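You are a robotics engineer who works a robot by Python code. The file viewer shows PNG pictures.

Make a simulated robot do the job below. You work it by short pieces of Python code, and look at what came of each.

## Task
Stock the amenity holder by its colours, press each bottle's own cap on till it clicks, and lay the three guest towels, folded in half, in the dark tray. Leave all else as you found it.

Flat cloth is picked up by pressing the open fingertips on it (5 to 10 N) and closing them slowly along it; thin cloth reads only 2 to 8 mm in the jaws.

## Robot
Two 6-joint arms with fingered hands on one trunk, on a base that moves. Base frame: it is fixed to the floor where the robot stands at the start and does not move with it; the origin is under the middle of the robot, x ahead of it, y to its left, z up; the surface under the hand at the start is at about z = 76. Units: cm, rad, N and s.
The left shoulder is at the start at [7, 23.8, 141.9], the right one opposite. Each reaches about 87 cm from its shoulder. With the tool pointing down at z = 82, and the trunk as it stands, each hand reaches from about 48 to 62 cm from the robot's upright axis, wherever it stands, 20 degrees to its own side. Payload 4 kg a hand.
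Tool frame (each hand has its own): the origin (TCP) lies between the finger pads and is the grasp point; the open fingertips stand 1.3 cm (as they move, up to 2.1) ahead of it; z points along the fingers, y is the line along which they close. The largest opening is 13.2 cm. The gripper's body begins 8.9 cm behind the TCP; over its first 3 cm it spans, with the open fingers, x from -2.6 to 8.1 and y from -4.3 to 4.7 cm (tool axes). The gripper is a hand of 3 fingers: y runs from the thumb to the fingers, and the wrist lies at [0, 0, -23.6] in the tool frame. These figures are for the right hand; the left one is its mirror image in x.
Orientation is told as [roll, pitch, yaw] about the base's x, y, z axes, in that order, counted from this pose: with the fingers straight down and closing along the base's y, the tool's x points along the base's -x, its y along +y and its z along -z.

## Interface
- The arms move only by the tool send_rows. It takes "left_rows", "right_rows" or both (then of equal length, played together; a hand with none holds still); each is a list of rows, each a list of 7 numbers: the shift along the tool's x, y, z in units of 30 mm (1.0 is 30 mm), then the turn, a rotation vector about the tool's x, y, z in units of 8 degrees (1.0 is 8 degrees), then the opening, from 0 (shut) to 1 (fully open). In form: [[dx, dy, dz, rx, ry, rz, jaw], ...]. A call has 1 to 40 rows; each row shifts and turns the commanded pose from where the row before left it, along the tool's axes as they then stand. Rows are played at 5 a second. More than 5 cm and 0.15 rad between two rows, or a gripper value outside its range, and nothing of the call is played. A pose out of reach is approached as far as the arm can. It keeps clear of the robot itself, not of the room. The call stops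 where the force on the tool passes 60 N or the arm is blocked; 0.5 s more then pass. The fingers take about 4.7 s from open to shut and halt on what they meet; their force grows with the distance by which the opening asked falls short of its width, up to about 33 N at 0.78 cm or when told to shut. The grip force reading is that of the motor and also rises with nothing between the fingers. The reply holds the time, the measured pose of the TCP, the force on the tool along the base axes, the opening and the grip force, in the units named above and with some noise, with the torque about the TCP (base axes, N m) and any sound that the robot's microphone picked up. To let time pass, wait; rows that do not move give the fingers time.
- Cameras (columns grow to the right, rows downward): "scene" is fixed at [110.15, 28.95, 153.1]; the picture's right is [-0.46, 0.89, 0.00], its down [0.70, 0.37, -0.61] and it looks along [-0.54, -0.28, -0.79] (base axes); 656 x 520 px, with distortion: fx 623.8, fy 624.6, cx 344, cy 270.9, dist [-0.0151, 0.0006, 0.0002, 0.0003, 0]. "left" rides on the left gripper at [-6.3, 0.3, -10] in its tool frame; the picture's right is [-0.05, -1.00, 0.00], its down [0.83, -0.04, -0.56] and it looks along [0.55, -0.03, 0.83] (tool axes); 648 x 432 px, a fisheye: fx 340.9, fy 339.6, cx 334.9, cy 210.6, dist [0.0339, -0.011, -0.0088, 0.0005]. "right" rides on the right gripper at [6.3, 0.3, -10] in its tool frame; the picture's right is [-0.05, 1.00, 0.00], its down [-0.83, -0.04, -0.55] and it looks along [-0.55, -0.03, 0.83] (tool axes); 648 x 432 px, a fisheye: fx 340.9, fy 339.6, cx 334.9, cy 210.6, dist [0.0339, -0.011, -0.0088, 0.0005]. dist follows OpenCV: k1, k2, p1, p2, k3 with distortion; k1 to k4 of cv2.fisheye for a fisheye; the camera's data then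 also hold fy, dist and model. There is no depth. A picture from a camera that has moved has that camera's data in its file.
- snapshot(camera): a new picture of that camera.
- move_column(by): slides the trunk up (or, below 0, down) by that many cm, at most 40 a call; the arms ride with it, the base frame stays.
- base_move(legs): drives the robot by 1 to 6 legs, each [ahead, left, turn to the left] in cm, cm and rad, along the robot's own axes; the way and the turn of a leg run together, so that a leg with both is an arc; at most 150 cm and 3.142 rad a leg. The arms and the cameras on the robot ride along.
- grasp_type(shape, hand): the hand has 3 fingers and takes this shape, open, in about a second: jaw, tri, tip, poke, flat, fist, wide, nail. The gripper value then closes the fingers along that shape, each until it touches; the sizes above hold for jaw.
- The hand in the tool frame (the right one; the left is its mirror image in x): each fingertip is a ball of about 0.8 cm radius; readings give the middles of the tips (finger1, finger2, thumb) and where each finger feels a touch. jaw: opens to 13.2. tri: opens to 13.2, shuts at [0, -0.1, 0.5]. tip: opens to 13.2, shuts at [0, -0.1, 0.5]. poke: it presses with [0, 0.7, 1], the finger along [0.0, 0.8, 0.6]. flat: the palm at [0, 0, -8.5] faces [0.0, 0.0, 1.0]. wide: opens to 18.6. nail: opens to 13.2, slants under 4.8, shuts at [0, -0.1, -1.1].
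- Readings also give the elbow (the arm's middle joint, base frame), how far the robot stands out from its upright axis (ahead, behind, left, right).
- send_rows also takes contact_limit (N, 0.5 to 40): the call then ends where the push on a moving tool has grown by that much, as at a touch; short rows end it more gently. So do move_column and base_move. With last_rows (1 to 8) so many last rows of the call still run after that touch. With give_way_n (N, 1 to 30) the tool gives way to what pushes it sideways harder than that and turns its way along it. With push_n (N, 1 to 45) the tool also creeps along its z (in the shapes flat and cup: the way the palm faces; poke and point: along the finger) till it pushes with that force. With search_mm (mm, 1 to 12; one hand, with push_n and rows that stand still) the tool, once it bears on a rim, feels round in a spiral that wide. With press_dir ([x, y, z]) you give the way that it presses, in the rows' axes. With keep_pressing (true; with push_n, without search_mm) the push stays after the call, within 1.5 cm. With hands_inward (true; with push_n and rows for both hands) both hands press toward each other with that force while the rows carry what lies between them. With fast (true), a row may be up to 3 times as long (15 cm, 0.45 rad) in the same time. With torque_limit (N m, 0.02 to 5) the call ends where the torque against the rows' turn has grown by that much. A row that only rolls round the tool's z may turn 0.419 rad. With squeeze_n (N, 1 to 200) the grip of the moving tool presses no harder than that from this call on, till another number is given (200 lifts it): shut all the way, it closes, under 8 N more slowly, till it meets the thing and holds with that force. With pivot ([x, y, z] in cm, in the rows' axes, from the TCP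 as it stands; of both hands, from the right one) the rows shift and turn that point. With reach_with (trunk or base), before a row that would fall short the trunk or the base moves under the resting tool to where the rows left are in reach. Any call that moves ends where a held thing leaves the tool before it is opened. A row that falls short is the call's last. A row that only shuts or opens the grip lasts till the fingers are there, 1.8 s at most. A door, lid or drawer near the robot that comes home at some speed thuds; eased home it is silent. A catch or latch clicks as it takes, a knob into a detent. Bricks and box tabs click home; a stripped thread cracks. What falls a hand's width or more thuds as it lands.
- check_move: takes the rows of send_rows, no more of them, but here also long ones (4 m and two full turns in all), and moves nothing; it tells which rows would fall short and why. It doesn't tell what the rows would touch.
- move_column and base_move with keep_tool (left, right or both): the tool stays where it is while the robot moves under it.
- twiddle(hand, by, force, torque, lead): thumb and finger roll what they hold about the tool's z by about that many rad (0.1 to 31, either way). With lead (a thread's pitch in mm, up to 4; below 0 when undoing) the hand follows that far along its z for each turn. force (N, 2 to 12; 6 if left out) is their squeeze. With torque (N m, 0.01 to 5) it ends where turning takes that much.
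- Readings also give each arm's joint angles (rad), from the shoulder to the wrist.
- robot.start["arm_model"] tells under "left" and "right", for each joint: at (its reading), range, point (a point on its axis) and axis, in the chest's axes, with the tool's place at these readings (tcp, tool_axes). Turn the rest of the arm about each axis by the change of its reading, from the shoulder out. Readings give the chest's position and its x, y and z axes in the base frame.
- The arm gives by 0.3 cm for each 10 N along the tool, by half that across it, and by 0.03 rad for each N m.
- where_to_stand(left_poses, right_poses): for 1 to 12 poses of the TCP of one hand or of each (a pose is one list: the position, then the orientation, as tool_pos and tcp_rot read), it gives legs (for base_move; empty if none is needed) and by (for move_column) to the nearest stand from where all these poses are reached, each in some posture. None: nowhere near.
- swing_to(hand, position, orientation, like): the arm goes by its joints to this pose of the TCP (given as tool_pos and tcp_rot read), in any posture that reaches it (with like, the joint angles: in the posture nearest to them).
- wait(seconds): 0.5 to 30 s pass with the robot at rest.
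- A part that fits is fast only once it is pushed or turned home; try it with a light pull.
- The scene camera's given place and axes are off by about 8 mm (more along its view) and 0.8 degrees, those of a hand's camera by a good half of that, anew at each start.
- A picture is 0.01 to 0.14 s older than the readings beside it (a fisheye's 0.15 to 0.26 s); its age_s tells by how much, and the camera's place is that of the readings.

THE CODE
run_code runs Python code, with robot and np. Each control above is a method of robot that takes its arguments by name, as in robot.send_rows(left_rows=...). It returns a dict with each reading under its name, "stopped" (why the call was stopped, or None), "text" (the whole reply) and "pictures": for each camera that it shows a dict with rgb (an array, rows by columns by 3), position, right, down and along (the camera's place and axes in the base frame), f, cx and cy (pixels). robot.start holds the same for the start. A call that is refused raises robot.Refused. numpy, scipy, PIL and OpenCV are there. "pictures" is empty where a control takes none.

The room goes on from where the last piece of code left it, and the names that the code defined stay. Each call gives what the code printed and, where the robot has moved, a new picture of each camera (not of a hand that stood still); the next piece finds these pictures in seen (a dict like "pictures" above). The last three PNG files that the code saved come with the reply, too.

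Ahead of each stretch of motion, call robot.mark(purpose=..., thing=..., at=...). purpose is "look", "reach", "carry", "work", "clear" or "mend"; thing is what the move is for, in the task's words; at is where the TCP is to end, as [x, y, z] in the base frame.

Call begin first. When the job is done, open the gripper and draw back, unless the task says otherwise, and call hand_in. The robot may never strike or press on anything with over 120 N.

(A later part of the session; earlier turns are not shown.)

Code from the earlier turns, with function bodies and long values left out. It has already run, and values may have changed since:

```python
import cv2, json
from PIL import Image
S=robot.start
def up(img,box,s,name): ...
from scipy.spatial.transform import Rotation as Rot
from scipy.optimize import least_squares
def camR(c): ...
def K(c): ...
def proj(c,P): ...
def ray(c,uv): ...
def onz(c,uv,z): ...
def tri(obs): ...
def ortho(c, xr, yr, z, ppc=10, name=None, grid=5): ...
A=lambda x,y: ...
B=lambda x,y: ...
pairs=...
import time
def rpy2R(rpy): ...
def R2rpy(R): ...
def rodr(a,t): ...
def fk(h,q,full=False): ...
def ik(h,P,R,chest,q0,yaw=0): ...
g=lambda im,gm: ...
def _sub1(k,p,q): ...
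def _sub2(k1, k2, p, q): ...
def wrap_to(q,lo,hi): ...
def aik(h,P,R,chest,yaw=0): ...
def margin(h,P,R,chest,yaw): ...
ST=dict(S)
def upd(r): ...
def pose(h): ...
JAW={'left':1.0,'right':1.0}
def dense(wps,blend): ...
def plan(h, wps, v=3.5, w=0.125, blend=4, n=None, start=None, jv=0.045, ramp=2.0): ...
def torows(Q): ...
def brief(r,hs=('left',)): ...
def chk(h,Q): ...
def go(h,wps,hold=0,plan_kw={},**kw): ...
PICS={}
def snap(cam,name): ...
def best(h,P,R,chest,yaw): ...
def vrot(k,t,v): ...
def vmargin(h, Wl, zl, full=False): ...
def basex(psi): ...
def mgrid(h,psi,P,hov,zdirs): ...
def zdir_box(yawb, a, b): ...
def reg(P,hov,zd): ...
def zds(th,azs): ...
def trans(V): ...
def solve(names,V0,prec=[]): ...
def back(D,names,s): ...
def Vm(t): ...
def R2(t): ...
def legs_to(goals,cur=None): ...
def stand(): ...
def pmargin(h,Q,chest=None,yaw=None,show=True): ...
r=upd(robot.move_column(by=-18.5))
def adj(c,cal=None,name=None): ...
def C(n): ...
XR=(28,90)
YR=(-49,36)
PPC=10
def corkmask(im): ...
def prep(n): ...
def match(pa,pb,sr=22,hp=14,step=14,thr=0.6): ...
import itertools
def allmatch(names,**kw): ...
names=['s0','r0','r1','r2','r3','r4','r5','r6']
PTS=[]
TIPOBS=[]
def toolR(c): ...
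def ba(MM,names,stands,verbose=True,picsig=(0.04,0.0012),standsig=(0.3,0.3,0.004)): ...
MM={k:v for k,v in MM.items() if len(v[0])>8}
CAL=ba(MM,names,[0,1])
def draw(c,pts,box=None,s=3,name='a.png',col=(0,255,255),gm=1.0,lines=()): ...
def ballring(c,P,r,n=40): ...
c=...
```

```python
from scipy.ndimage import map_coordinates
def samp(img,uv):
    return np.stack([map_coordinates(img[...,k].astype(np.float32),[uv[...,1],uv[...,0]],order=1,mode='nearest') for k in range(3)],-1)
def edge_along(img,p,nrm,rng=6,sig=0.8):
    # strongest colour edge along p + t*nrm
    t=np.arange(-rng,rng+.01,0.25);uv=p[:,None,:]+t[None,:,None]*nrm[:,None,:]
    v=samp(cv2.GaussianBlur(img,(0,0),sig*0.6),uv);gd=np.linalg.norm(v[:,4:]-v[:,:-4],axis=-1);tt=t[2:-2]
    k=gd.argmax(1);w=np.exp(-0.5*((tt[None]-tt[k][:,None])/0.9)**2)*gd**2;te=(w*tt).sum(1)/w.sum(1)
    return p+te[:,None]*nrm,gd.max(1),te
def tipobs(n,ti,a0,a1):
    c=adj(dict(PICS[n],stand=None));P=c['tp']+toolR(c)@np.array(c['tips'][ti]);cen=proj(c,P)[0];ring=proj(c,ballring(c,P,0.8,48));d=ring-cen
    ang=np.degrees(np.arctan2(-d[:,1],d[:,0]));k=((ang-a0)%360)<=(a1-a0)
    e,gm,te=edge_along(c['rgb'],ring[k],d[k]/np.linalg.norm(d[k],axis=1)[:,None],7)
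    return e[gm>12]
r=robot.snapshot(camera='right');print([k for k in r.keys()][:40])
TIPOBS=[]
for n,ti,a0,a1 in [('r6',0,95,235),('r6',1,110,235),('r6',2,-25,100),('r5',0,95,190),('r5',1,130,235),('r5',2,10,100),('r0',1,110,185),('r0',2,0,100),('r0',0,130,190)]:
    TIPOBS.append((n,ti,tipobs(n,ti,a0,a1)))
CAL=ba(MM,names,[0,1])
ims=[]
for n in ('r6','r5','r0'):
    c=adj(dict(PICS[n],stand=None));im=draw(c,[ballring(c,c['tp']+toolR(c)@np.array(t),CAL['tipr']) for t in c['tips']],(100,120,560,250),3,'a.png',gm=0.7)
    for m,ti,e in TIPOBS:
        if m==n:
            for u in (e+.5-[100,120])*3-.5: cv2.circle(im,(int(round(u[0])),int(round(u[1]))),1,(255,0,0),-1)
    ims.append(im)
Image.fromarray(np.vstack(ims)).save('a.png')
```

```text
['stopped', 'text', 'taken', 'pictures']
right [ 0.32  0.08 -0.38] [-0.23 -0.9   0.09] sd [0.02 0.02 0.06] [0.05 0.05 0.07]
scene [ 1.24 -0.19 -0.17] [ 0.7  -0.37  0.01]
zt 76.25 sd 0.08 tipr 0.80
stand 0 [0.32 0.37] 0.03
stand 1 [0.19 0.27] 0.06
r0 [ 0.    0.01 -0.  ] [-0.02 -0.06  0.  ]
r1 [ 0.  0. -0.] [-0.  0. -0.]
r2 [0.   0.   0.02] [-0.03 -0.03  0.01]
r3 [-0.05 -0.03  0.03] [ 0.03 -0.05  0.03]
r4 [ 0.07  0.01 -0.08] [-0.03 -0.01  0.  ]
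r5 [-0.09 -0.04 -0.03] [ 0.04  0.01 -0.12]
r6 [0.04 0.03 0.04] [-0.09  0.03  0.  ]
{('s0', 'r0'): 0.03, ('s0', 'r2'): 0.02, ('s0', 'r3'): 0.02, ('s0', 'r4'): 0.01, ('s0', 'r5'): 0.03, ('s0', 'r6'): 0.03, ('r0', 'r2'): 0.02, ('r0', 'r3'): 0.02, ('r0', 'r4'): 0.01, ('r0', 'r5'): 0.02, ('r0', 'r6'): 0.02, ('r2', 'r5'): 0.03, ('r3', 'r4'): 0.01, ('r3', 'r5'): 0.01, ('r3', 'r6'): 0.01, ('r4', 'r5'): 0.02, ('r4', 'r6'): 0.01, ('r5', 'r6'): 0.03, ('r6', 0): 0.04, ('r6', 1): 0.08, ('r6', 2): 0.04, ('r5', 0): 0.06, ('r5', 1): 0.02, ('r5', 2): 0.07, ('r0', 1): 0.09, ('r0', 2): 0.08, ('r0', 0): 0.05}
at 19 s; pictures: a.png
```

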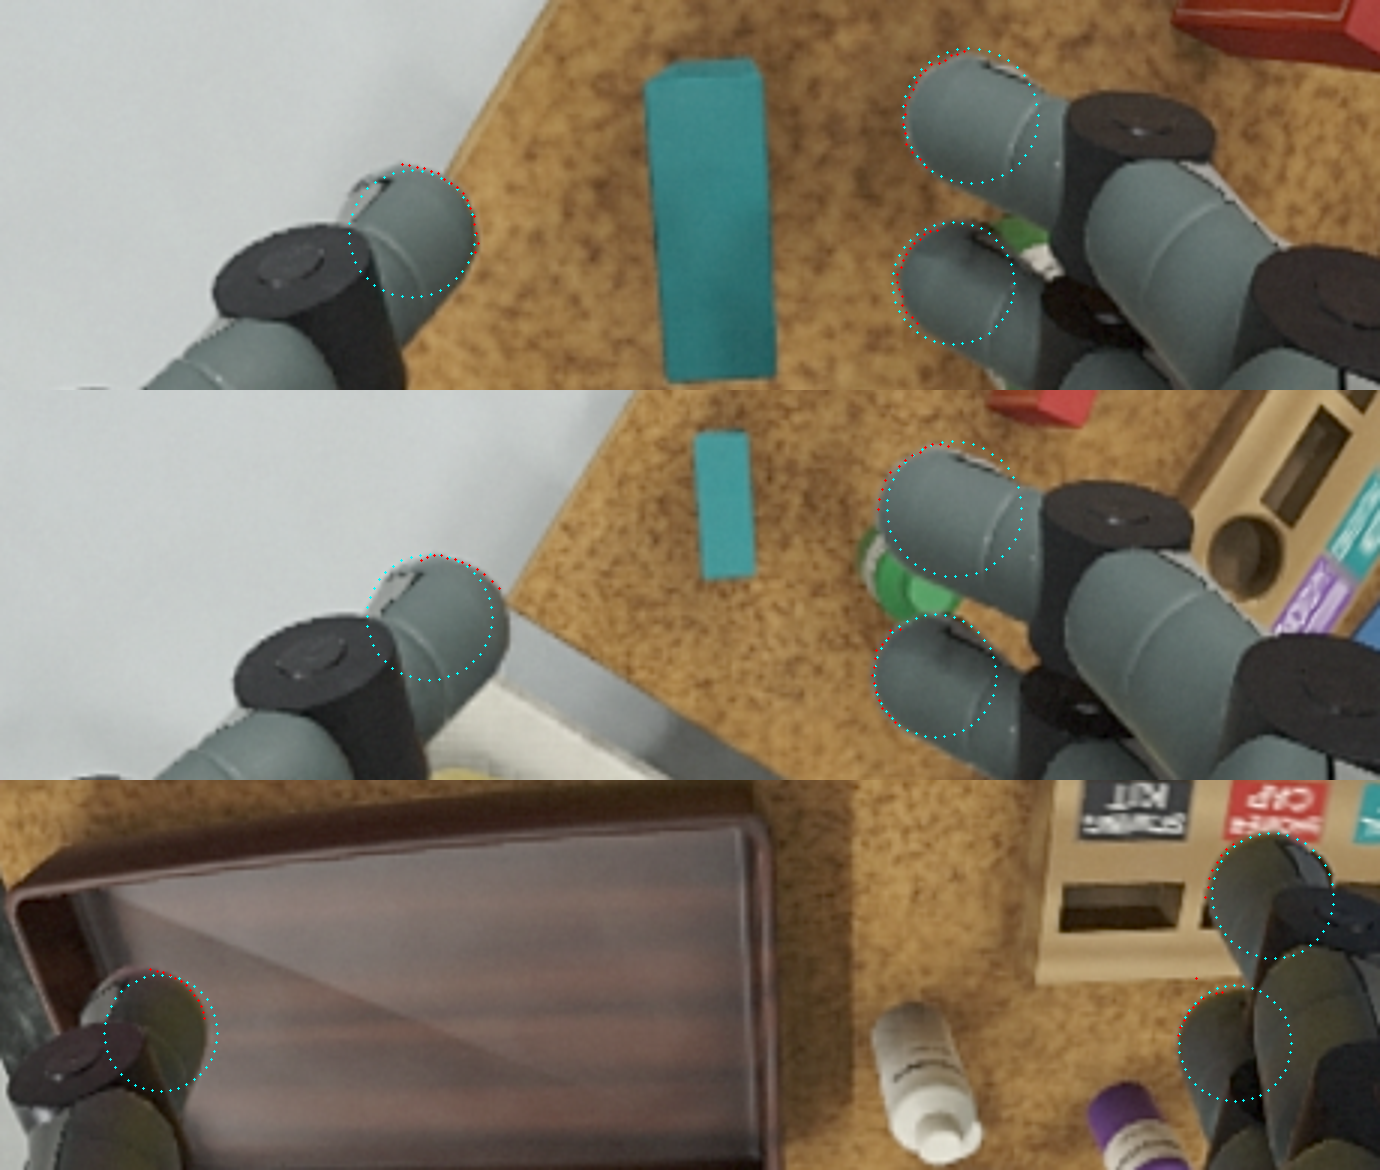

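```python
ZT=CAL['zt']
def seg(a,b,n=8,m=0.12):
    t=np.linspace(m,1-m,n)[:,None];a=np.array(a,float);b=np.array(b,float);return a+(b-a)*t,np.tile((b-a)/np.linalg.norm(b-a),(n,1))
def circ(cen,r,R=np.eye(3),a0=0,a1=2*np.pi,n=24):
    t=np.linspace(a0,a1,n,endpoint=False)+(a1-a0)/n/2
    return np.array(cen)+r*np.c_[np.cos(t),np.sin(t),0*t]@R.T,np.c_[-np.sin(t),np.cos(t),0*t]@R.T
def cat(L): return np.vstack([l[0] for l in L]),np.vstack([l[1] for l in L])
def box_edges(cen,R,t,w,h,cam,vis=None):
    # cen = middle of the bottom face ; returns visible edges
    V=lambda i,j,k:np.array(cen)+R@[i*t/2,j*w/2,k*h];cl=R.T@(cam-np.array(cen))
    if vis is None: vis={('x',1):cl[0]>t/2+.3,('x',-1):cl[0]<-t/2-.3,('y',1):cl[1]>w/2+.3,('y',-1):cl[1]<-w/2-.3}
    L=[]
    for i in (1,-1):
        L.append(seg(V(i,-1,1),V(i,1,1),10));L.append(seg(V(-1,i,1),V(1,i,1),5,.2))
        if vis['x',i]: L.append(seg(V(i,-1,0),V(i,1,0),8))
        if vis['y',i]: L.append(seg(V(-1,i,0),V(1,i,0),4,.2))
        for j in (1,-1):
            if vis['x',i] or vis['y',j]: L.append(seg(V(i,j,0),V(i,j,1),8))
    return cat(L),vis
def fit(model,p0,views,free=None,rngs=(5,3,2,1.5),gmin=10,prior=None,masks={},verbose=True):
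    p=np.array(p0,float);free=list(range(len(p))) if free is None else free
    cs=[C(v) if isinstance(v,str) else v for v in views]
    for rg in rngs:
        obs=[];pr=p.copy()
        for vi,c in enumerate(cs):
            P,T=model(p,c['position'],pr);u=proj(c,P);d=proj(c,P+T*0.01)-u;d/=np.linalg.norm(d,axis=1)[:,None]+1e-12;nr=np.c_[-d[:,1],d[:,0]]
            e,gm,te=edge_along(c['rgb'],u,nr,rg+0.5);H,W=c['rgb'].shape[:2]
            ok=(gm>gmin)&(u[:,0]>3)&(u[:,0]<W-4)&(u[:,1]>3)&(u[:,1]<H-4)&(np.abs(te)<rg-0.2)
            if 'occ' in c: ok&=~c['occ'][np.clip(u[:,1].astype(int),0,H-1),np.clip(u[:,0].astype(int),0,W-1)]
            obs.append((c,e,nr,ok))
        def res(x):
            q=p.copy();q[free]=x;o=[((proj(c,model(q,c['position'],pr)[0])-e)*nr).sum(1)[ok] for c,e,nr,ok in obs]
            if prior is not None: o.append((q-np.array(p0))[free]/np.array(prior)[free]*0.5)
            return np.concatenate(o)
        s=least_squares(res,p[free],loss='cauchy',f_scale=max(0.4,rg/4));p[free]=s.x
    if verbose: print(np.round(p,3).tolist(),'n',[int(o[3].sum()) for o in obs],'med res %.2f'%np.median(np.abs(s.fun)))
    return p
def Rz(a): return rodr(np.array([0,0,1.]),a)
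def mbox(p,cam,pr):
    _,vis=box_edges([pr[0],pr[1],ZT],Rz(pr[2]),*pr[3:6],cam);return box_edges([p[0],p[1],ZT],Rz(p[2]),*p[3:6],cam,vis)[0]
def showfit(items,views,name='a.png',s=4,pad=15,gm=0.8):
    ims=[]
    for v in views:
        c=C(v) if isinstance(v,str) else v;Ps=[m(p,c['position'],p)[0] for m,p in items];u=proj(c,np.vstack(Ps));H,W=c['rgb'].shape[:2]
        b=(int(max(0,u[:,0].min()-pad)),int(max(0,u[:,1].min()-pad)),int(min(W,u[:,0].max()+pad)),int(min(H,u[:,1].max()+pad)))
        if b[2]<=b[0] or b[3]<=b[1]: continue
        ims.append(draw(c,Ps,b,s,name,gm=gm))
    Wm=1500;rows=[];cur=[]
    for im in ims:
        if cur and sum(i.shape[1] for i in cur)+im.shape[1]>Wm: rows.append(cur);cur=[]
        cur.append(im)
    rows.append(cur);rr=[np.hstack([np.pad(i,((0,max(j.shape[0] for j in r)-i.shape[0]),(0,4),(0,0))) for i in r]) for r in rows]
    Image.fromarray(np.vstack([np.pad(r,((0,4),(0,max(j.shape[1] for j in rr)-r.shape[1]),(0,0))) for r in rr])).save(name)
H2=lambda x,y:((x+.5)/2-.5,(y+.5)/2-.5)
print(tri([(C('r6'),(314.7,147.3)),(C('r5'),H2(663,268)),(C('r4'),H2(188,367))]),tri([(C('r6'),(358.3,245)),(C('r5'),H2(704,364)),(C('s0'),A(965,702))]))
print(tri([(C('r6'),H2(903,137)),(C('r5'),H2(783,199)),(C('r4'),H2(226,213))]),tri([(C('r6'),H2(1144,289)),(C('r5'),H2(921,264)),(C('r4'),H2(396,133))]))
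print(onz(C('r5'),[H2(663,268),H2(698,267),H2(704,364),H2(669,367)],82.3))
print(onz(C('r5'),[H2(789,100),H2(819,110),H2(783,199),H2(752,188)],82.3))
print(onz(C('r5'),[H2(926,168),H2(954,180),H2(921,264),H2(892,252)],82.3))
```

```text
(array([85.79, 24.62, 83.59]), [0.03, 0.13, 0.11]) (array([81.51, 27.43, 83.41]), [0.03, 0.03, 0.04])
(array([82.74, 18.54, 83.85]), [0.33, 0.15, 0.44]) (array([75.2 , 17.07, 83.58]), [0.1, 0.09, 0.2])
[[85.85 24.55 82.3 ]
 [84.39 23.53 82.3 ]
 [81.37 27.57 82.3 ]
 [82.8  28.7  82.3 ]]
[[85.29 13.69 82.3 ]
 [83.75 13.23 82.3 ]
 [82.73 18.21 82.3 ]
 [84.34 18.63 82.3 ]]
[[77.47 12.37 82.3 ]
 [75.86 11.94 82.3 ]
 [74.83 16.74 82.3 ]
 [76.5  17.17 82.3 ]]
at 19 s; pictures: none, as the robot has not moved
```

```python
OB={}
def handmask(c):
    hsv=cv2.cvtColor(cv2.GaussianBlur(c['rgb'],(0,0),1),cv2.COLOR_RGB2HSV)
OB['teal']=fit(mbox,[83.6,26.05,0.64,1.75,4.8,7.2],['r6','r5','s0','r4'])
OB['blk']=fit(mbox,[84.05,16.1,0.21,1.75,4.8,7.2],['r6','r5','s0','r4'])
OB['red']=fit(mbox,[76.4,14.85,0.21,1.75,4.8,7.2],['r6','r5','s0','r4'])
showfit([(mbox,OB[k]) for k in ('teal','blk','red')],['r6','r5','s0','r4'],'a.png',s=3)
print(tri([(C('r4'),H2(696,98)),(C('r5'),H2(1030,351)),(C('r6'),H2(1235,428)),(C('s0'),A(864,314))]))
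print(tri([(C('r4'),H2(715,448)),(C('s0'),A(1160,442))]))
ortho(C('r5'),(57,72),(-8,36),79,30,'b.png',grid=1);
```

```text
[83.67, 26.03, 0.644, 1.758, 4.731, 7.457] n [48, 50, 66, 42] med res 0.18
[84.065, 16.138, 0.214, 1.779, 4.703, 7.43] n [41, 65, 65, 63] med res 0.22
[76.54, 14.91, 0.207, 1.756, 4.719, 7.444] n [59, 64, 64, 60] med res 0.23
(array([64.82, 16.09, 78.8 ]), [0.05, 0.02, 0.04, 0.03])
(array([64.78, 30.43, 78.7 ]), [0.0, 0.0])
at 19 s; pictures: a.png, b.png
```

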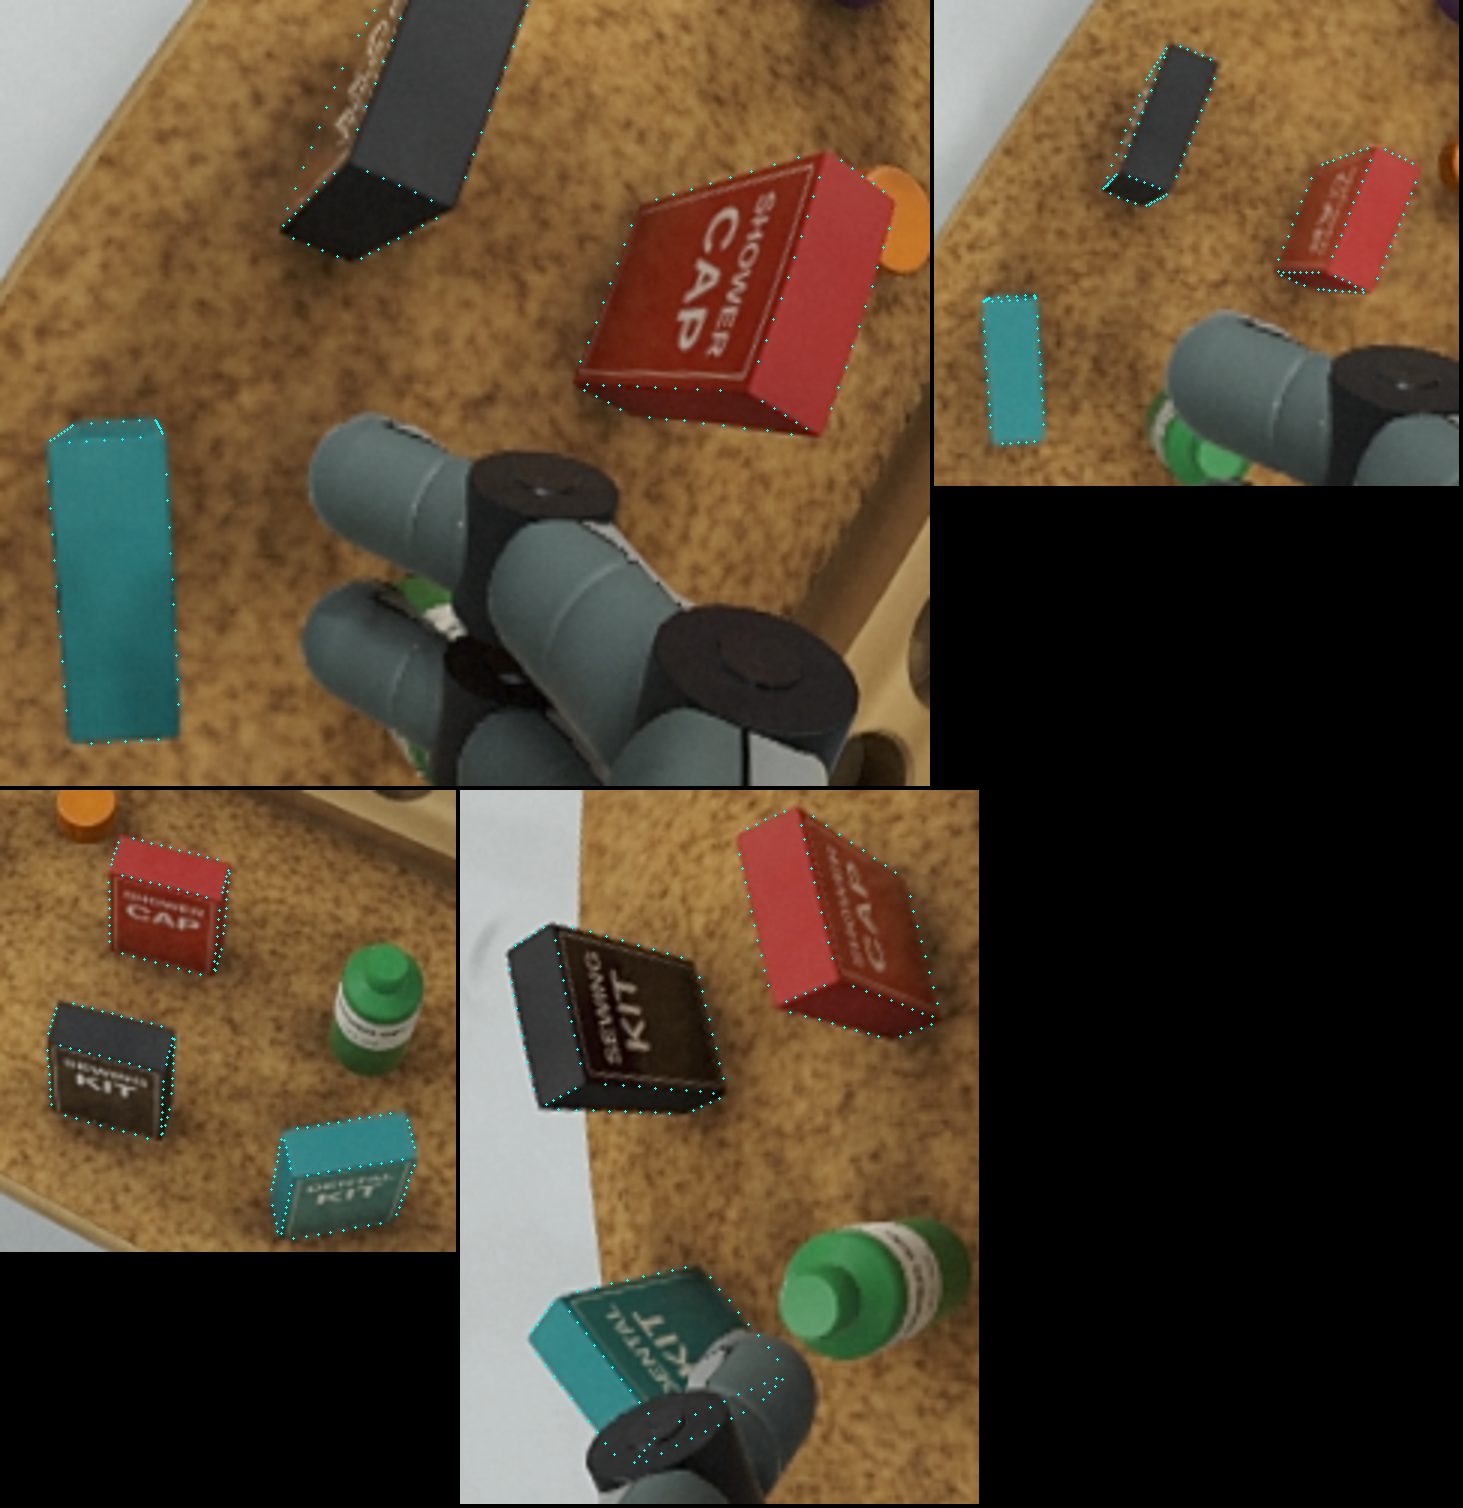

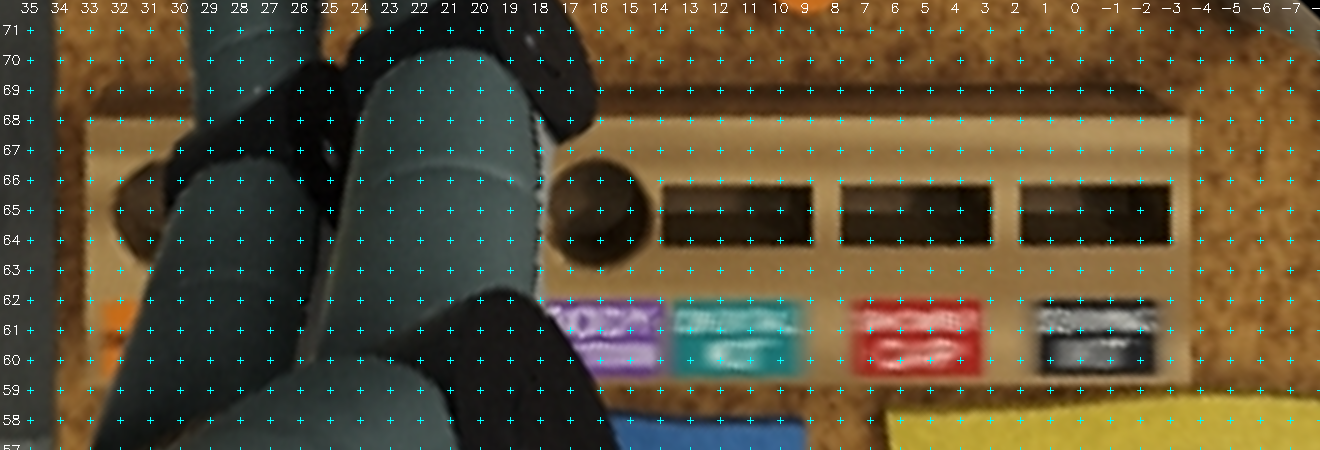

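```python
def rect(cx,cy,z,t,w,R=np.eye(3)):
    V=lambda i,j:np.array([cx,cy,z])+R@[i*t/2,j*w/2,0]
    return cat([seg(V(i,-1),V(i,1),8) for i in (1,-1)]+[seg(V(-1,i),V(1,i),4,.2) for i in (1,-1)])
def holder_pts(p):
    x,y,z,yaw,ph,r,y1,ps,t,w=p;R=Rz(yaw);o=np.array([x,y,z])
    return [o+R@[0,i*ph,0] for i in range(4)],[o+R@[0,-y1-i*ps,0] for i in range(3)]
def mholder(p,cam,pr):
    hs,ss=holder_pts(p);R=Rz(p[3])
    return cat([circ(h,p[5]) for h in hs]+[rect(*s,p[8],p[9],R) for s in ss])
def occ(n,polys):
    m=np.zeros(PICS[n]['rgb'].shape[:2],np.uint8)
    for P in polys: cv2.fillPoly(m,[np.array(P,np.int32)],1)
    PICS[n]['occ']=m>0
occ('r5',[[(390,135),(500,145),(505,195),(590,200),(590,432),(440,432),(385,220)]])
occ('r6',[[(398,135),(510,145),(520,195),(590,200),(585,432),(440,432),(395,220)]])
occ('r0',[[(490,135),(545,135),(575,160),(610,220),(590,432),(450,432)]])
occ('r4',[[(150,175),(195,180),(180,260),(200,432),(60,432),(60,280)]])
HP=fit(mholder,[64.8,16.09,78.78,0,4.78,1.75,4.65,5.9,2.05,5.05],['r4','r5','s0','r6','r0'],rngs=(4,2.5,2))
print(np.array(holder_pts(HP)[0]),np.array(holder_pts(HP)[1]))
showfit([(mholder,HP)],['r4','r5','s0'],'a.png',s=4)
def cyl_edges(cen,R,r,z0,z1,cam,top='full',bot=True,n=8):
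    cl=R.T@(cam-np.array(cen));D=np.hypot(cl[0],cl[1]);a=np.arctan2(cl[1],cl[0]);L=[]
    da=np.arccos(min(r/D,0.98)) 
    if top=='full': L.append(circ(cen+R@[0,0,z1],r,R))
    elif top=='far': L.append(circ(cen+R@[0,0,z1],r,R,a+da,a+2*np.pi-da,12))
    if bot: L.append(circ(cen+R@[0,0,z0],r,R,a-da*.9,a+da*.9,12))
    for s in (1,-1):
        e=np.array([r*np.cos(a+s*da),r*np.sin(a+s*da),0]);L.append(seg(cen+R@(e+[0,0,z0]),cen+R@(e+[0,0,z1]),n))
    return cat(L)
def mcap(p,cam,pr): return cyl_edges(np.array([p[0],p[1],ZT]),np.eye(3),p[2],0,p[3],cam,n=3)
def mbot(p,cam,pr):
    cen=np.array([p[0],p[1],ZT])
    return cat([cyl_edges(cen,np.eye(3),p[2],0,p[3],cam,top=None),circ(cen+[0,0,p[5]],p[4])])
for k,(a,b) in pairs.items():
    if 'top' in k or 'cap' in k: print(k,*tri([(C('s0'),a),(C('r0'),b)]))
print(tri([(C('s0'),A(647,388)),(C('r5'),H2(993,179))]),onz(C('s0'),A(329,320),78.1))
```

```text
code25:9: RuntimeWarning: invalid value encountered in divide
  k=gd.argmax(1);w=np.exp(-0.5*((tt[None]-tt[k][:,None])/0.9)**2)*gd**2;te=(w*tt).sum(1)/w.sum(1)
[64.821, 16.116, 78.919, -0.001, 4.766, 1.801, 4.69, 5.975, 2.043, 5.035] n [105, 92, 168, 46, 87] med res 0.22
[[64.82 16.12 78.92]
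 [64.83 20.88 78.92]
 [64.83 25.65 78.92]
 [64.84 30.41 78.92]] [[64.82 11.43 78.92]
 [64.81  5.45 78.92]
 [64.8  -0.52 78.92]]
white top [71.86 -8.09 84.08] [0.02, 0.02]
orange top [81.73 -5.34 84.01] [0.01, 0.01]
purple top [76.56  2.24 84.05] [0.04, 0.04]
green top [76.41 24.46 84.07] [0.01, 0.01]
green cap [ 84.17 -14.34  77.92] [0.02, 0.02]
purple cap [83.21  3.08 77.93] [0.04, 0.04]
(array([72.78,  8.95, 78.33]), [0.08, 0.08]) [76.36 -6.12 78.1 ]
at 19 s; pictures: a.png
```

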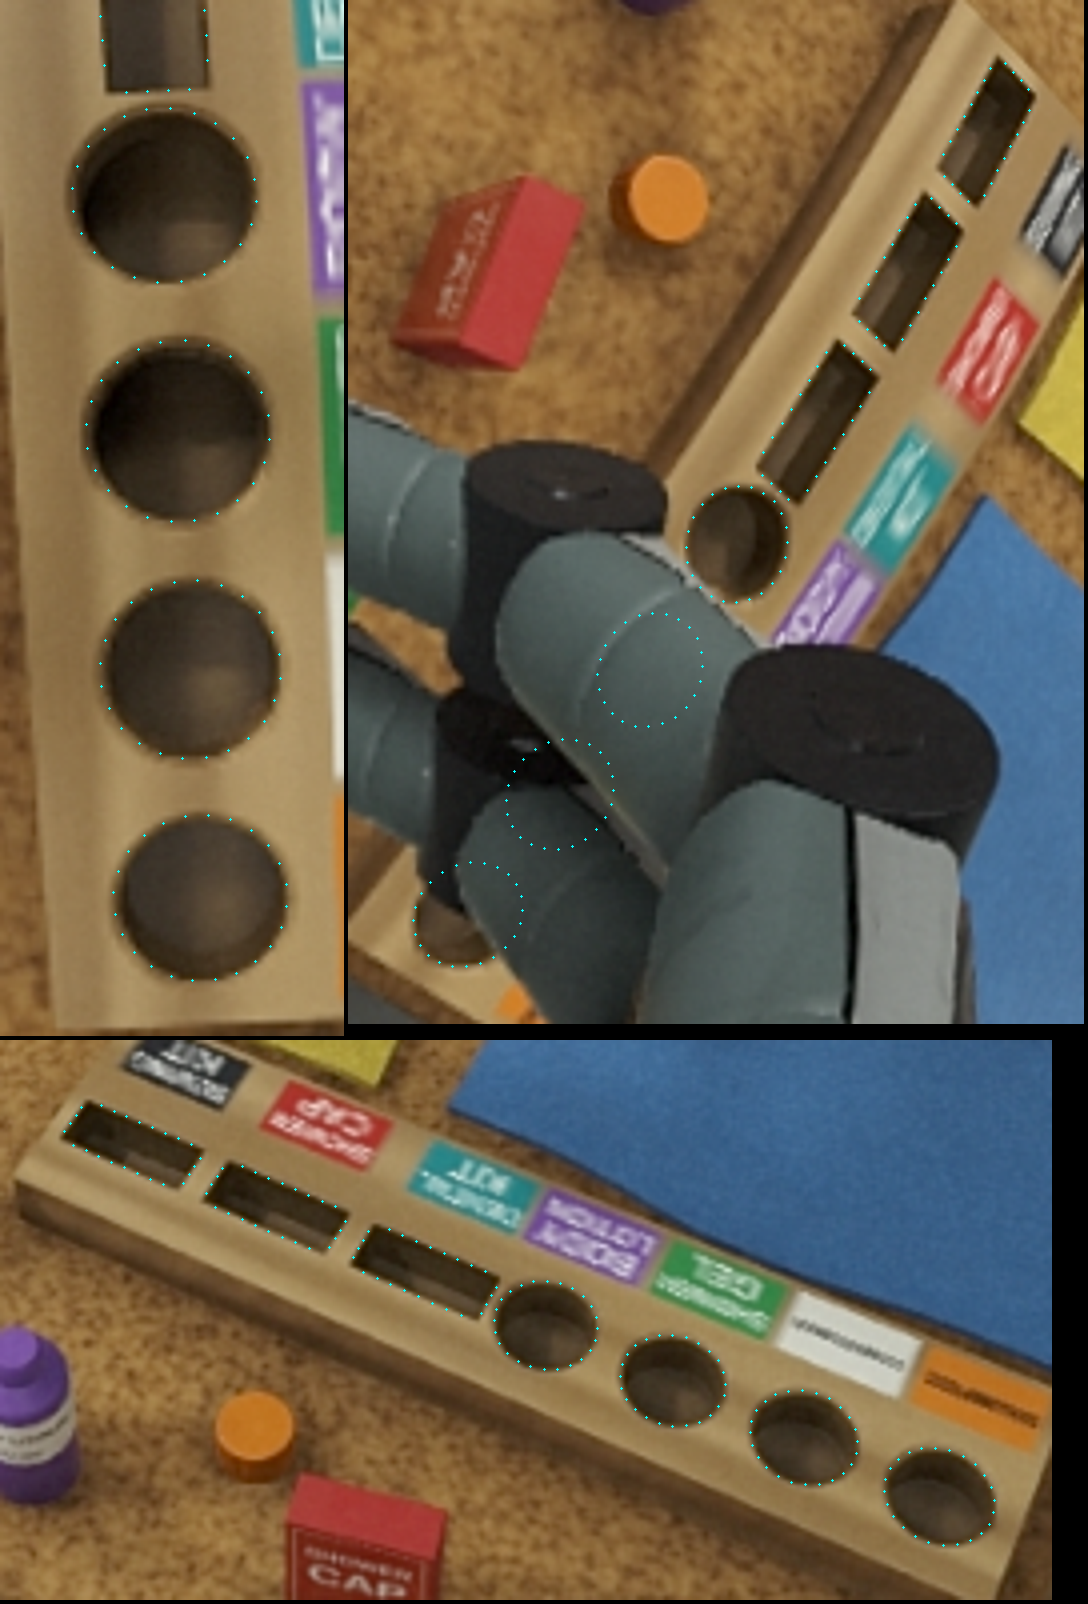

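```python
import warnings;warnings.filterwarnings('ignore')
OB['gb']=fit(mbot,[76.41,24.46,1.55,5.8,0.75,7.8],['r4','s0','r0'],rngs=(3,2,1.5))
OB['pb']=fit(mbot,[76.56,2.24,1.55,5.8,0.75,7.8],['r5','s0','r0'],rngs=(3,2,1.5),free=[0,1,2,4,5])
OB['ob']=fit(mbot,[81.73,-5.34,1.55,5.8,0.75,7.8],['s0','r0'],rngs=(3,2,1.5),free=[0,1,2,4,5])
OB['wb']=fit(mbot,[71.86,-8.09,1.55,5.8,0.75,7.8],['s0','r0'],rngs=(3,2,1.5),free=[0,1,2,4,5])
OB['gc']=fit(mcap,[84.17,-14.34,1.25,1.8],['s0','r0'],rngs=(3,2,1.5))
OB['pc']=fit(mcap,[83.21,3.08,1.25,1.8],['s0','r0','r5'],rngs=(3,2,1.5))
OB['oc']=fit(mcap,[72.78,8.95,1.25,1.8],['s0','r5'],rngs=(3,2,1.5))
OB['wc']=fit(mcap,[76.36,-6.12,1.25,1.8],['s0'],rngs=(3,2,1.5))
showfit([(mbot,OB[k]) for k in ('pb','ob','wb')]+[(mcap,OB[k]) for k in ('gc','pc','oc','wc')],['s0','r0'],'a.png',s=5)
showfit([(mbot,OB['gb'])],['r4','s0'],'b.png',s=8)
def intool(n,uv,x):
    c=adj(dict(PICS[n],stand=None));R=toolR(c);o=R.T@(c['position']-c['tp']);d=ray(c,uv)@R;return o+d*((x-o[0])/d[:,0])[:,None]
for x in (0.85,1.0):
  print('r6 thumb',intool('r6',[H2(395,420),H2(232,547),H2(342,430),H2(447,412),H2(172,570),H2(300,525)],x)[:,1:].round(2).tolist())
  print('r6 f1',intool('r6',[H2(960,323),H2(1103,440),H2(910,320),H2(1010,332),H2(1033,435),H2(1170,465)],x+1.2)[:,1:].round(2).tolist())
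  print('r0 thumb',intool('r0',[H2(250,431),H2(221,553)],x)[:,1:].round(2).tolist(),'f1',intool('r0',[H2(1098,336),H2(1143,459)],x+1.2)[:,1:].round(2).tolist())
print(PICS['r6']['tips'])
```

```text
[76.451, 24.535, 1.57, 12.382, 0.77, 7.889] n [40, 45, 30] med res 0.28
[76.68, 2.225, 1.606, 5.8, 0.768, 7.854] n [52, 49, 18] med res 0.23
[81.863, -5.346, 1.517, 5.8, 0.766, 7.849] n [47, 51] med res 0.26
[71.946, -8.111, 1.645, 5.8, 0.794, 7.867] n [51, 48] med res 0.21
[84.215, -14.397, 1.296, 1.735] n [42, 42] med res 0.12
[83.309, 3.12, 1.312, 1.741] n [42, 23, 23] med res 0.14
[72.589, 8.76, 1.319, 1.783] n [39, 39] med res 0.14
[76.441, -6.196, 1.339, 1.733] n [40] med res 0.11
r6 thumb [[-4.17, -1.67], [-5.71, -4.7], [-5.08, -1.9], [-3.29, -1.51], [-6.56, -5.21], [-4.75, -4.22]]
r6 f1 [[4.71, -1.57], [5.48, -4.65], [3.95, -1.43], [5.41, -1.89], [4.59, -4.47], [6.15, -5.2]]
r0 thumb [[-7.37, -1.67], [-6.1, -4.76]] f1 [[6.8, -1.96], [5.69, -5.03]]
r6 thumb [[-4.04, -1.91], [-5.53, -4.85], [-4.92, -2.12], [-3.18, -1.75], [-6.36, -5.35], [-4.6, -4.38]]
r6 f1 [[4.58, -1.87], [5.32, -4.84], [3.84, -1.74], [5.25, -2.18], [4.46, -4.67], [5.97, -5.38]]
r0 thumb [[-7.16, -1.9], [-5.93, -4.91]] f1 [[6.59, -2.25], [5.52, -5.21]]
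[[1.2, 3.44, 0.49], [-1.24, 3.4, 0.52], [0.03, -3.49, 0.32]]
at 19 s; pictures: a.png, b.png
```

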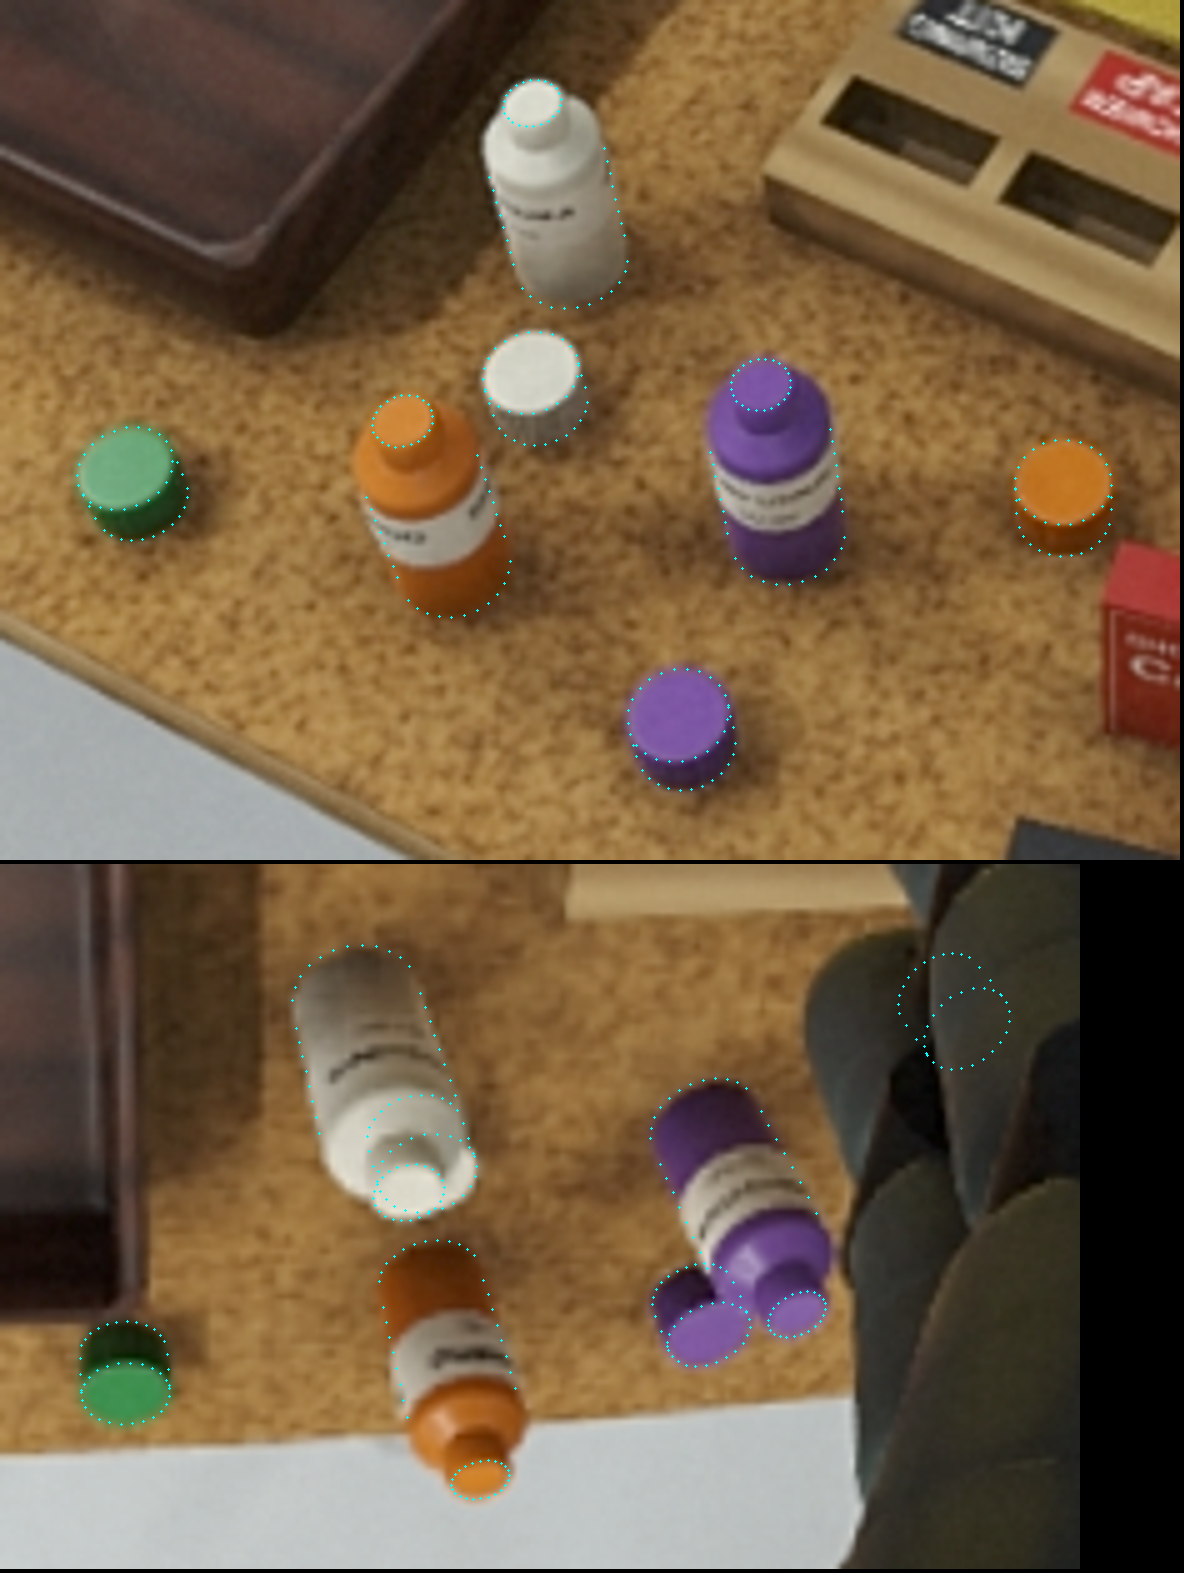

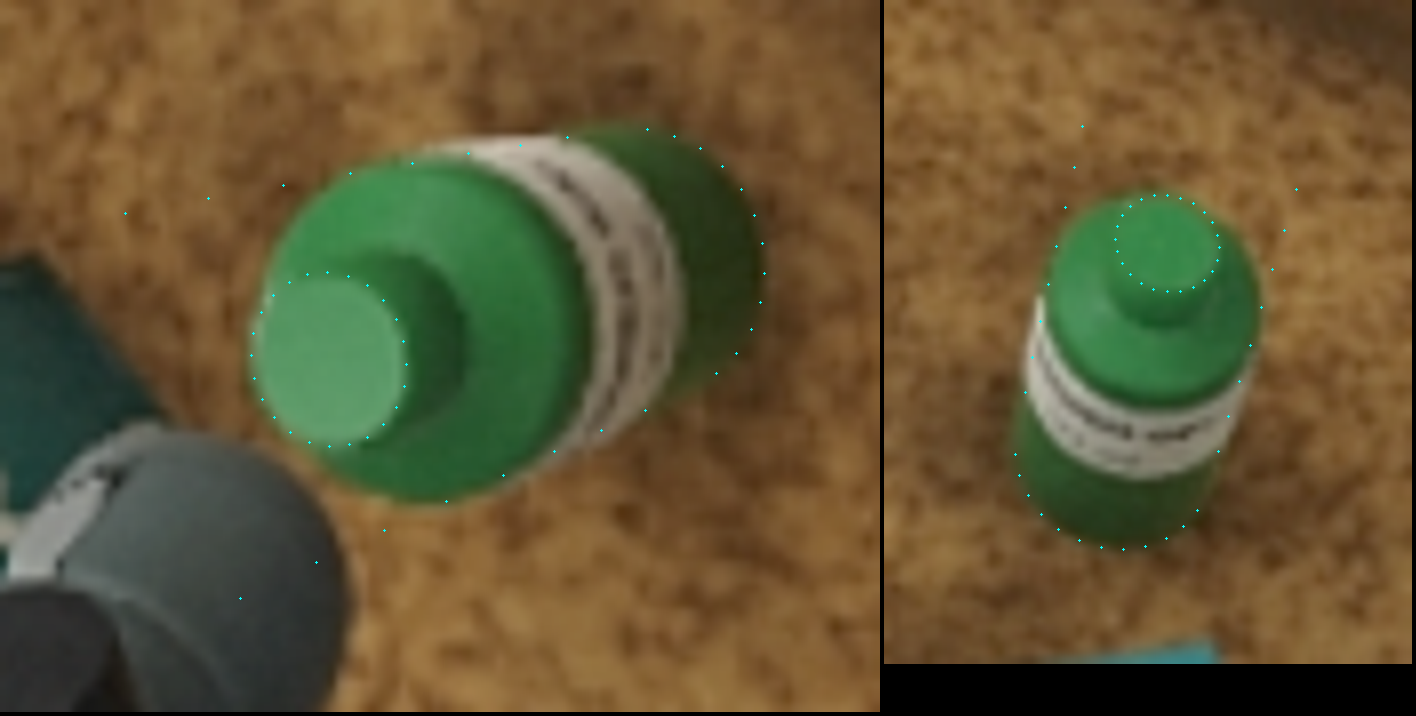

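```python
OB['gb'][3]=5.8
HOLES=dict(zip(['pb','gb','wb','ob'],holder_pts(HP)[0]));HOLES.update(zip(['teal','red','blk'],holder_pts(HP)[1]))
WORLD={}
for k,p in OB.items():
    WORLD[k]=('box',p[0],p[1],ZT,p[2]) if k in('teal','red','blk') else (('bot' if k[1]=='b' else 'cap'),p[0],p[1],ZT,0)
def sdf_box(P,cen,yaw,half):
    q=np.abs((P-cen)@Rz(yaw))-half;return np.linalg.norm(np.maximum(q,0),axis=1)+np.minimum(q.max(1),0)
def sdf_cyl(P,x,y,z0,z1,r):
    q=np.c_[np.hypot(P[:,0]-x,P[:,1]-y)-r,np.abs(P[:,2]-(z0+z1)/2)-(z1-z0)/2];return np.linalg.norm(np.maximum(q,0),axis=1)+np.minimum(q.max(1),0)
def sdf(P,o):
    t,x,y,z,yaw=o
    if t=='box': return sdf_box(P,[x,y,z+3.72],yaw,[.88,2.36,3.72])
    if t=='bot': return np.minimum(sdf_cyl(P,x,y,z,z+6.2,1.6),sdf_cyl(P,x,y,z,z+7.9,0.8))
    if t=='cap': return sdf_cyl(P,x,y,z,z+1.75,1.32)
def handpts(w,h='right'):
    yt=w/2+0.82;k1=(4.35+(yt-3.45)*0.68,-1.75+max(0,3.45-yt)*0.2);k2=(5.5+(yt-3.45)*0.15,-4.8+max(0,3.45-yt)*0.2);P=[];r=[]
    for x,s in ((1.2,1),(-1.2,1),(0,-1)):
        ch=np.array([[x,s*yt,0.47,.82],[x,s*k1[0],k1[1],1.1],[x,s*k2[0],k2[1],1.25],[x,s*3.3,-10.5,1.3]])
        for a,b in zip(ch[:-1],ch[1:]):
            for t in np.linspace(0,1,5): v=a+(b-a)*t;P.append(v[:3]);r.append(v[3])
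    sx=1 if h=='right' else -1
    P+=[[0,0,-12],[sx*6.5,0,-11.2]];r+=[4,2.4]
    return np.array(P),np.array(r)
def clear(Q,skip=(),held=None):
    best={}
    for q in np.atleast_2d(np.array(Q,float)):
        R=rpy2R(q[3:6]);P,r=handpts(q[6]*13.2);P=q[:3]+P@R.T
        if held is not None:
            P=np.vstack([P,q[:3]+held[0]@R.T]);r=np.r_[r,held[1]]
        ds={k:sdf(P,o) for k,o in WORLD.items() if k not in skip}
        if 'holder' not in skip: ds['holder']=sdf_box(P,[63.7,14.8,77.6],0,[4.5,18.4,1.33])
        ds['tray']=sdf_box(P,[69.6,-30,78.5],0,[9.7,16.6,2.4])
        if 'table' not in skip: ds['table']=P[:,2]-ZT
        for k,d in ds.items(): best[k]=min(best.get(k,99),(d-r).min())
    return {k:round(float(v),2) for k,v in sorted(best.items(),key=lambda t:t[1]) if v<2.5}
def grasp_pose(x,y,zc,rpy):
    return np.r_[np.array([x,y,zc])-0.47*rpy2R(rpy)[:,2],rpy]
def settle(t=0.8): time.sleep(t)
def close(h,sq,n=2):
    r=upd(robot.send_rows(**{h+'_rows':[[0,0,0,0,0,0,0]]*n},squeeze_n=sq));JAW[h]=0.;brief(r,(h,))
    print({k:v for k,v in r.items() if k.startswith(h) and ('finger' in k or 'touch' in k)});return r
p=OB['teal'];G=grasp_pose(p[0],p[1],81.3,[0,0.35,p[2]+np.pi/2])
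wp=[np.r_[G[:2],85,G[3:],0.33],np.r_[G,0.27]]
Q=plan('right',wp,v=2,blend=1.5);print(G,clear(Q));m=pmargin('right',Q);t=chk('right',Q);print(t)
if 'every row' in t:
    robot.mark(purpose="reach",thing="dental kit",at=G[:3].round(1).tolist())
    go('right',wp,plan_kw=dict(v=2,blend=1.5))
    r=close('right',6,1);print(r['text'])
```

```text
[83.57 26.16 81.74  0.    0.35  2.21] {'gb': 0.06, 'teal': 0.9}
 m [0.2  0.2  0.22 0.26 0.3  0.28 0.27] 
 roll [1.3  1.3  1.28 1.24 1.2  1.17 1.16] 
 pitch [-0.01 -0.    0.01  0.03  0.07  0.11  0.12] 
 d [60. 60. 60. 60. 60. 61. 61.] 
 wp [1.51 1.51 1.5  1.5  1.48 1.47 1.47] 
 j7 [-2.8 -2.8 -2.8 -2.8 -2.8 -2.9 -2.9] 
 elbow z min 111.1
every row is in reach
right fingertips at the last pose, as now bent (base frame): [[81.6, 23.1, 81.7], [80.3, 24.9, 80.9], [86.5, 28.1, 81.4]]
right pos [83.52, 26.2, 81.71] rot [0.005, 0.347, 2.213] F [0.2, -0.1, -0.1] T [0.0, 0.02, -0.01] w 3.54 gf 0.0
  t 20.3 stopped: None | base [3.21, -0.38, 1.57] chest [3.44, -0.08, 123.44] | right joints allow a turn about the tool's z of: [5.76, 0.0]
right pos [83.6, 26.17, 81.7] rot [0.005, 0.347, 2.213] F [0.3, 0.2, -0.1] T [-0.05, 0.05, -0.03] w 1.47 gf 6.1
  t 21.7 stopped: None | base [3.21, -0.38, 1.57] chest [3.46, -0.08, 123.44] | right joints allow a turn about the tool's z of: [5.76, 0.0]
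{'right_fingertips': [[1.18, 1.62, 0.42], [-1.17, 1.69, 0.53], [-0.03, -1.65, 0.42]], 'right_touch': [[1.27, 0.88, 0.52], [-1.19, 0.86, 0.5], [0.07, -0.92, 0.41]]}
clock: 21.7
left_tool_pos: [-21.65, 40.96, 77.04]
left_tcp_rot: [0.002, 0.002, 1.574]
left_force: [0.0, 0.1, 0.0]
left_mean force: [-0.13, 0.01, 0.06]
left_ft_torque: [-0.03, -0.02, 0.0]
left_grip_width: 13.2
left_gripper_force: 0.1
left_shape: jaw
left_fingertips: [[-1.15, 7.39, 0.49], [1.22, 7.4, 0.55], [0.01, -7.48, 0.37]]
left_joint angles: [0.028, 0.047, 0.0, 1.932, 0.052, -1.958, 1.588]
left_elbow: [-22.1, 10.5, 91.6]
right_tool_pos: [83.6, 26.17, 81.7]
right_tcp_rot: [0.005, 0.347, 2.213]
right_force: [0.3, 0.2, -0.1]
right_mean force: [0.16, 0.0, 0.04]
right_ft_torque: [-0.05, 0.05, -0.03]
right_grip_width: 1.47
right_gripper_force: 6.1
right_shape: jaw
right_fingertips: [[1.18, 1.62, 0.42], [-1.17, 1.69, 0.53], [-0.03, -1.65, 0.42]]
right_touch: [[1.27, 0.88, 0.52], [-1.19, 0.86, 0.5], [0.07, -0.92, 0.41]]
right_joint angles: [0.093, 1.175, 0.0, 0.803, 0.876, -1.457, -2.866]
right_elbow: [56.6, 11.1, 111.5]
right joints allow a turn about the tool's z of: [5.76, 0.0]
trunk travel left (down, up): [-68.0, 26.0]
robot x, y, heading: [3.21, -0.38, 1.57]
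stands out: [50.0, 26.0, 33.0, 85.0]
chest position: [3.46, -0.08, 123.44]
chest axes: [[-0.0039, 1.0, -0.0016], [-1.0, -0.0039, 0.0016], [0.0016, 0.0016, 1.0]]
at 22 s; pictures: scene, right
```

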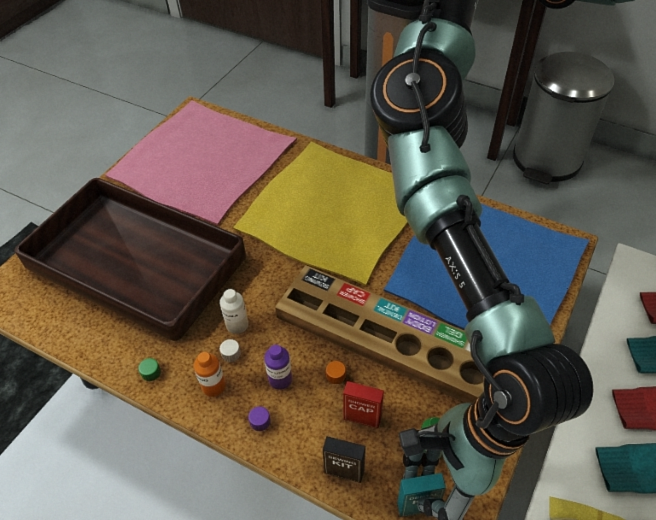

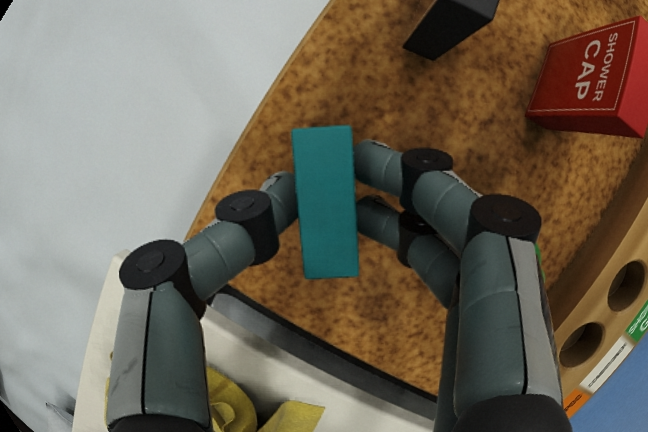

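```python
def inhand(name,x,y,z,yaw):
    q=pose('right');R=rpy2R(q[3:6]);return dict(p=R.T@(np.array([x,y,z])-q[:3]),R=R.T@Rz(yaw),name=name)
def heldpts(H):
    if H['name'] in('teal','red','blk'):
        P=np.array([[i*.88,j*2.36,k*7.45] for i in(-1,1) for j in(-1,0,1) for k in(0,.3,.6)]);r=np.zeros(len(P))
    elif H['name'][1]=='b':
        t=np.linspace(0,2*np.pi,12,endpoint=False);P=np.vstack([np.c_[1.6*np.cos(t),1.6*np.sin(t),0*t+z] for z in(0,2,4,6)]);r=np.zeros(len(P))
    else:
        t=np.linspace(0,2*np.pi,12,endpoint=False);P=np.vstack([np.c_[1.32*np.cos(t),1.32*np.sin(t),0*t+z] for z in(0,1.7)]);r=np.zeros(len(P))
    return H['p']+P@H['R'].T,r
def pose_for(H,P,yaw):
    R=Rz(yaw)@H['R'].T;return np.r_[np.array(P)-R@H['p'],R2rpy(R)]
p=OB['teal'];HELD=inhand('teal',p[0],p[1],ZT,p[2]);WORLD.pop('teal')
hov=pose_for(HELD,HOLES['teal']+[0,0,0.7],0);print(hov)
robot.mark(purpose="carry",thing="dental kit",at=hov[:3].round(1).tolist())
st=np.r_[pose('right'),0]+[0,0,17,0,0,0,0]
wp=[[72,19,92,0,0.35,1.75,0],np.r_[hov[:2]+[0.5,1],hov[2]+1.8,hov[3:],0],np.r_[hov,0]]
Q=plan('right',wp,start=st,blend=[6,2]);c0,y0=stand();m=pmargin('right',Q,c0+[0,0,17]);Q[:,6]=0.13;print(clear(Q,held=heldpts(HELD)))
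if m.min()>0.08:
    r=upd(robot.move_column(by=17));brief(r,('right',))
    Q=plan('right',wp,blend=[6,2]);t=chk('right',Q);print(t)
    if 'every row' in t:
        go('right',wp,plan_kw=dict(blend=[6,2]));settle();c=snap('right','r7');c['stand']=2;cs=snap('scene','s7')
        up(c['rgb'],(160,40,520,340),4,'a.png');up(cs['rgb'],(300,220,500,400),5,'b.png')
```

```text
[64.84 11.58 85.07  0.01  0.35  1.57]
 m [0.26 0.3  0.29 0.24 0.18 0.12 0.06 0.02 0.04 0.17 0.22] 
 roll [1.15 1.17 1.21 1.26 1.32 1.38 1.44 1.48 1.46 1.33 1.28] 
 pitch [ 0.14  0.08 -0.09 -0.28 -0.46 -0.63 -0.79 -0.93 -0.99 -0.91 -0.87] 
 d [61. 61. 59. 58. 56. 55. 54. 53. 52. 52. 52.] 
 wp [1.47 1.47 1.45 1.39 1.31 1.21 1.09 0.98 0.92 0.99 1.01] 
 j7 [-2.9 -2.8 -2.7 -2.4 -2.3 -2.1 -2.  -1.9 -1.8 -1.7 -1.7] 
 elbow z min 128.0
{'holder': 0.69}
at 22 s; pictures: none, as the robot has not moved
```

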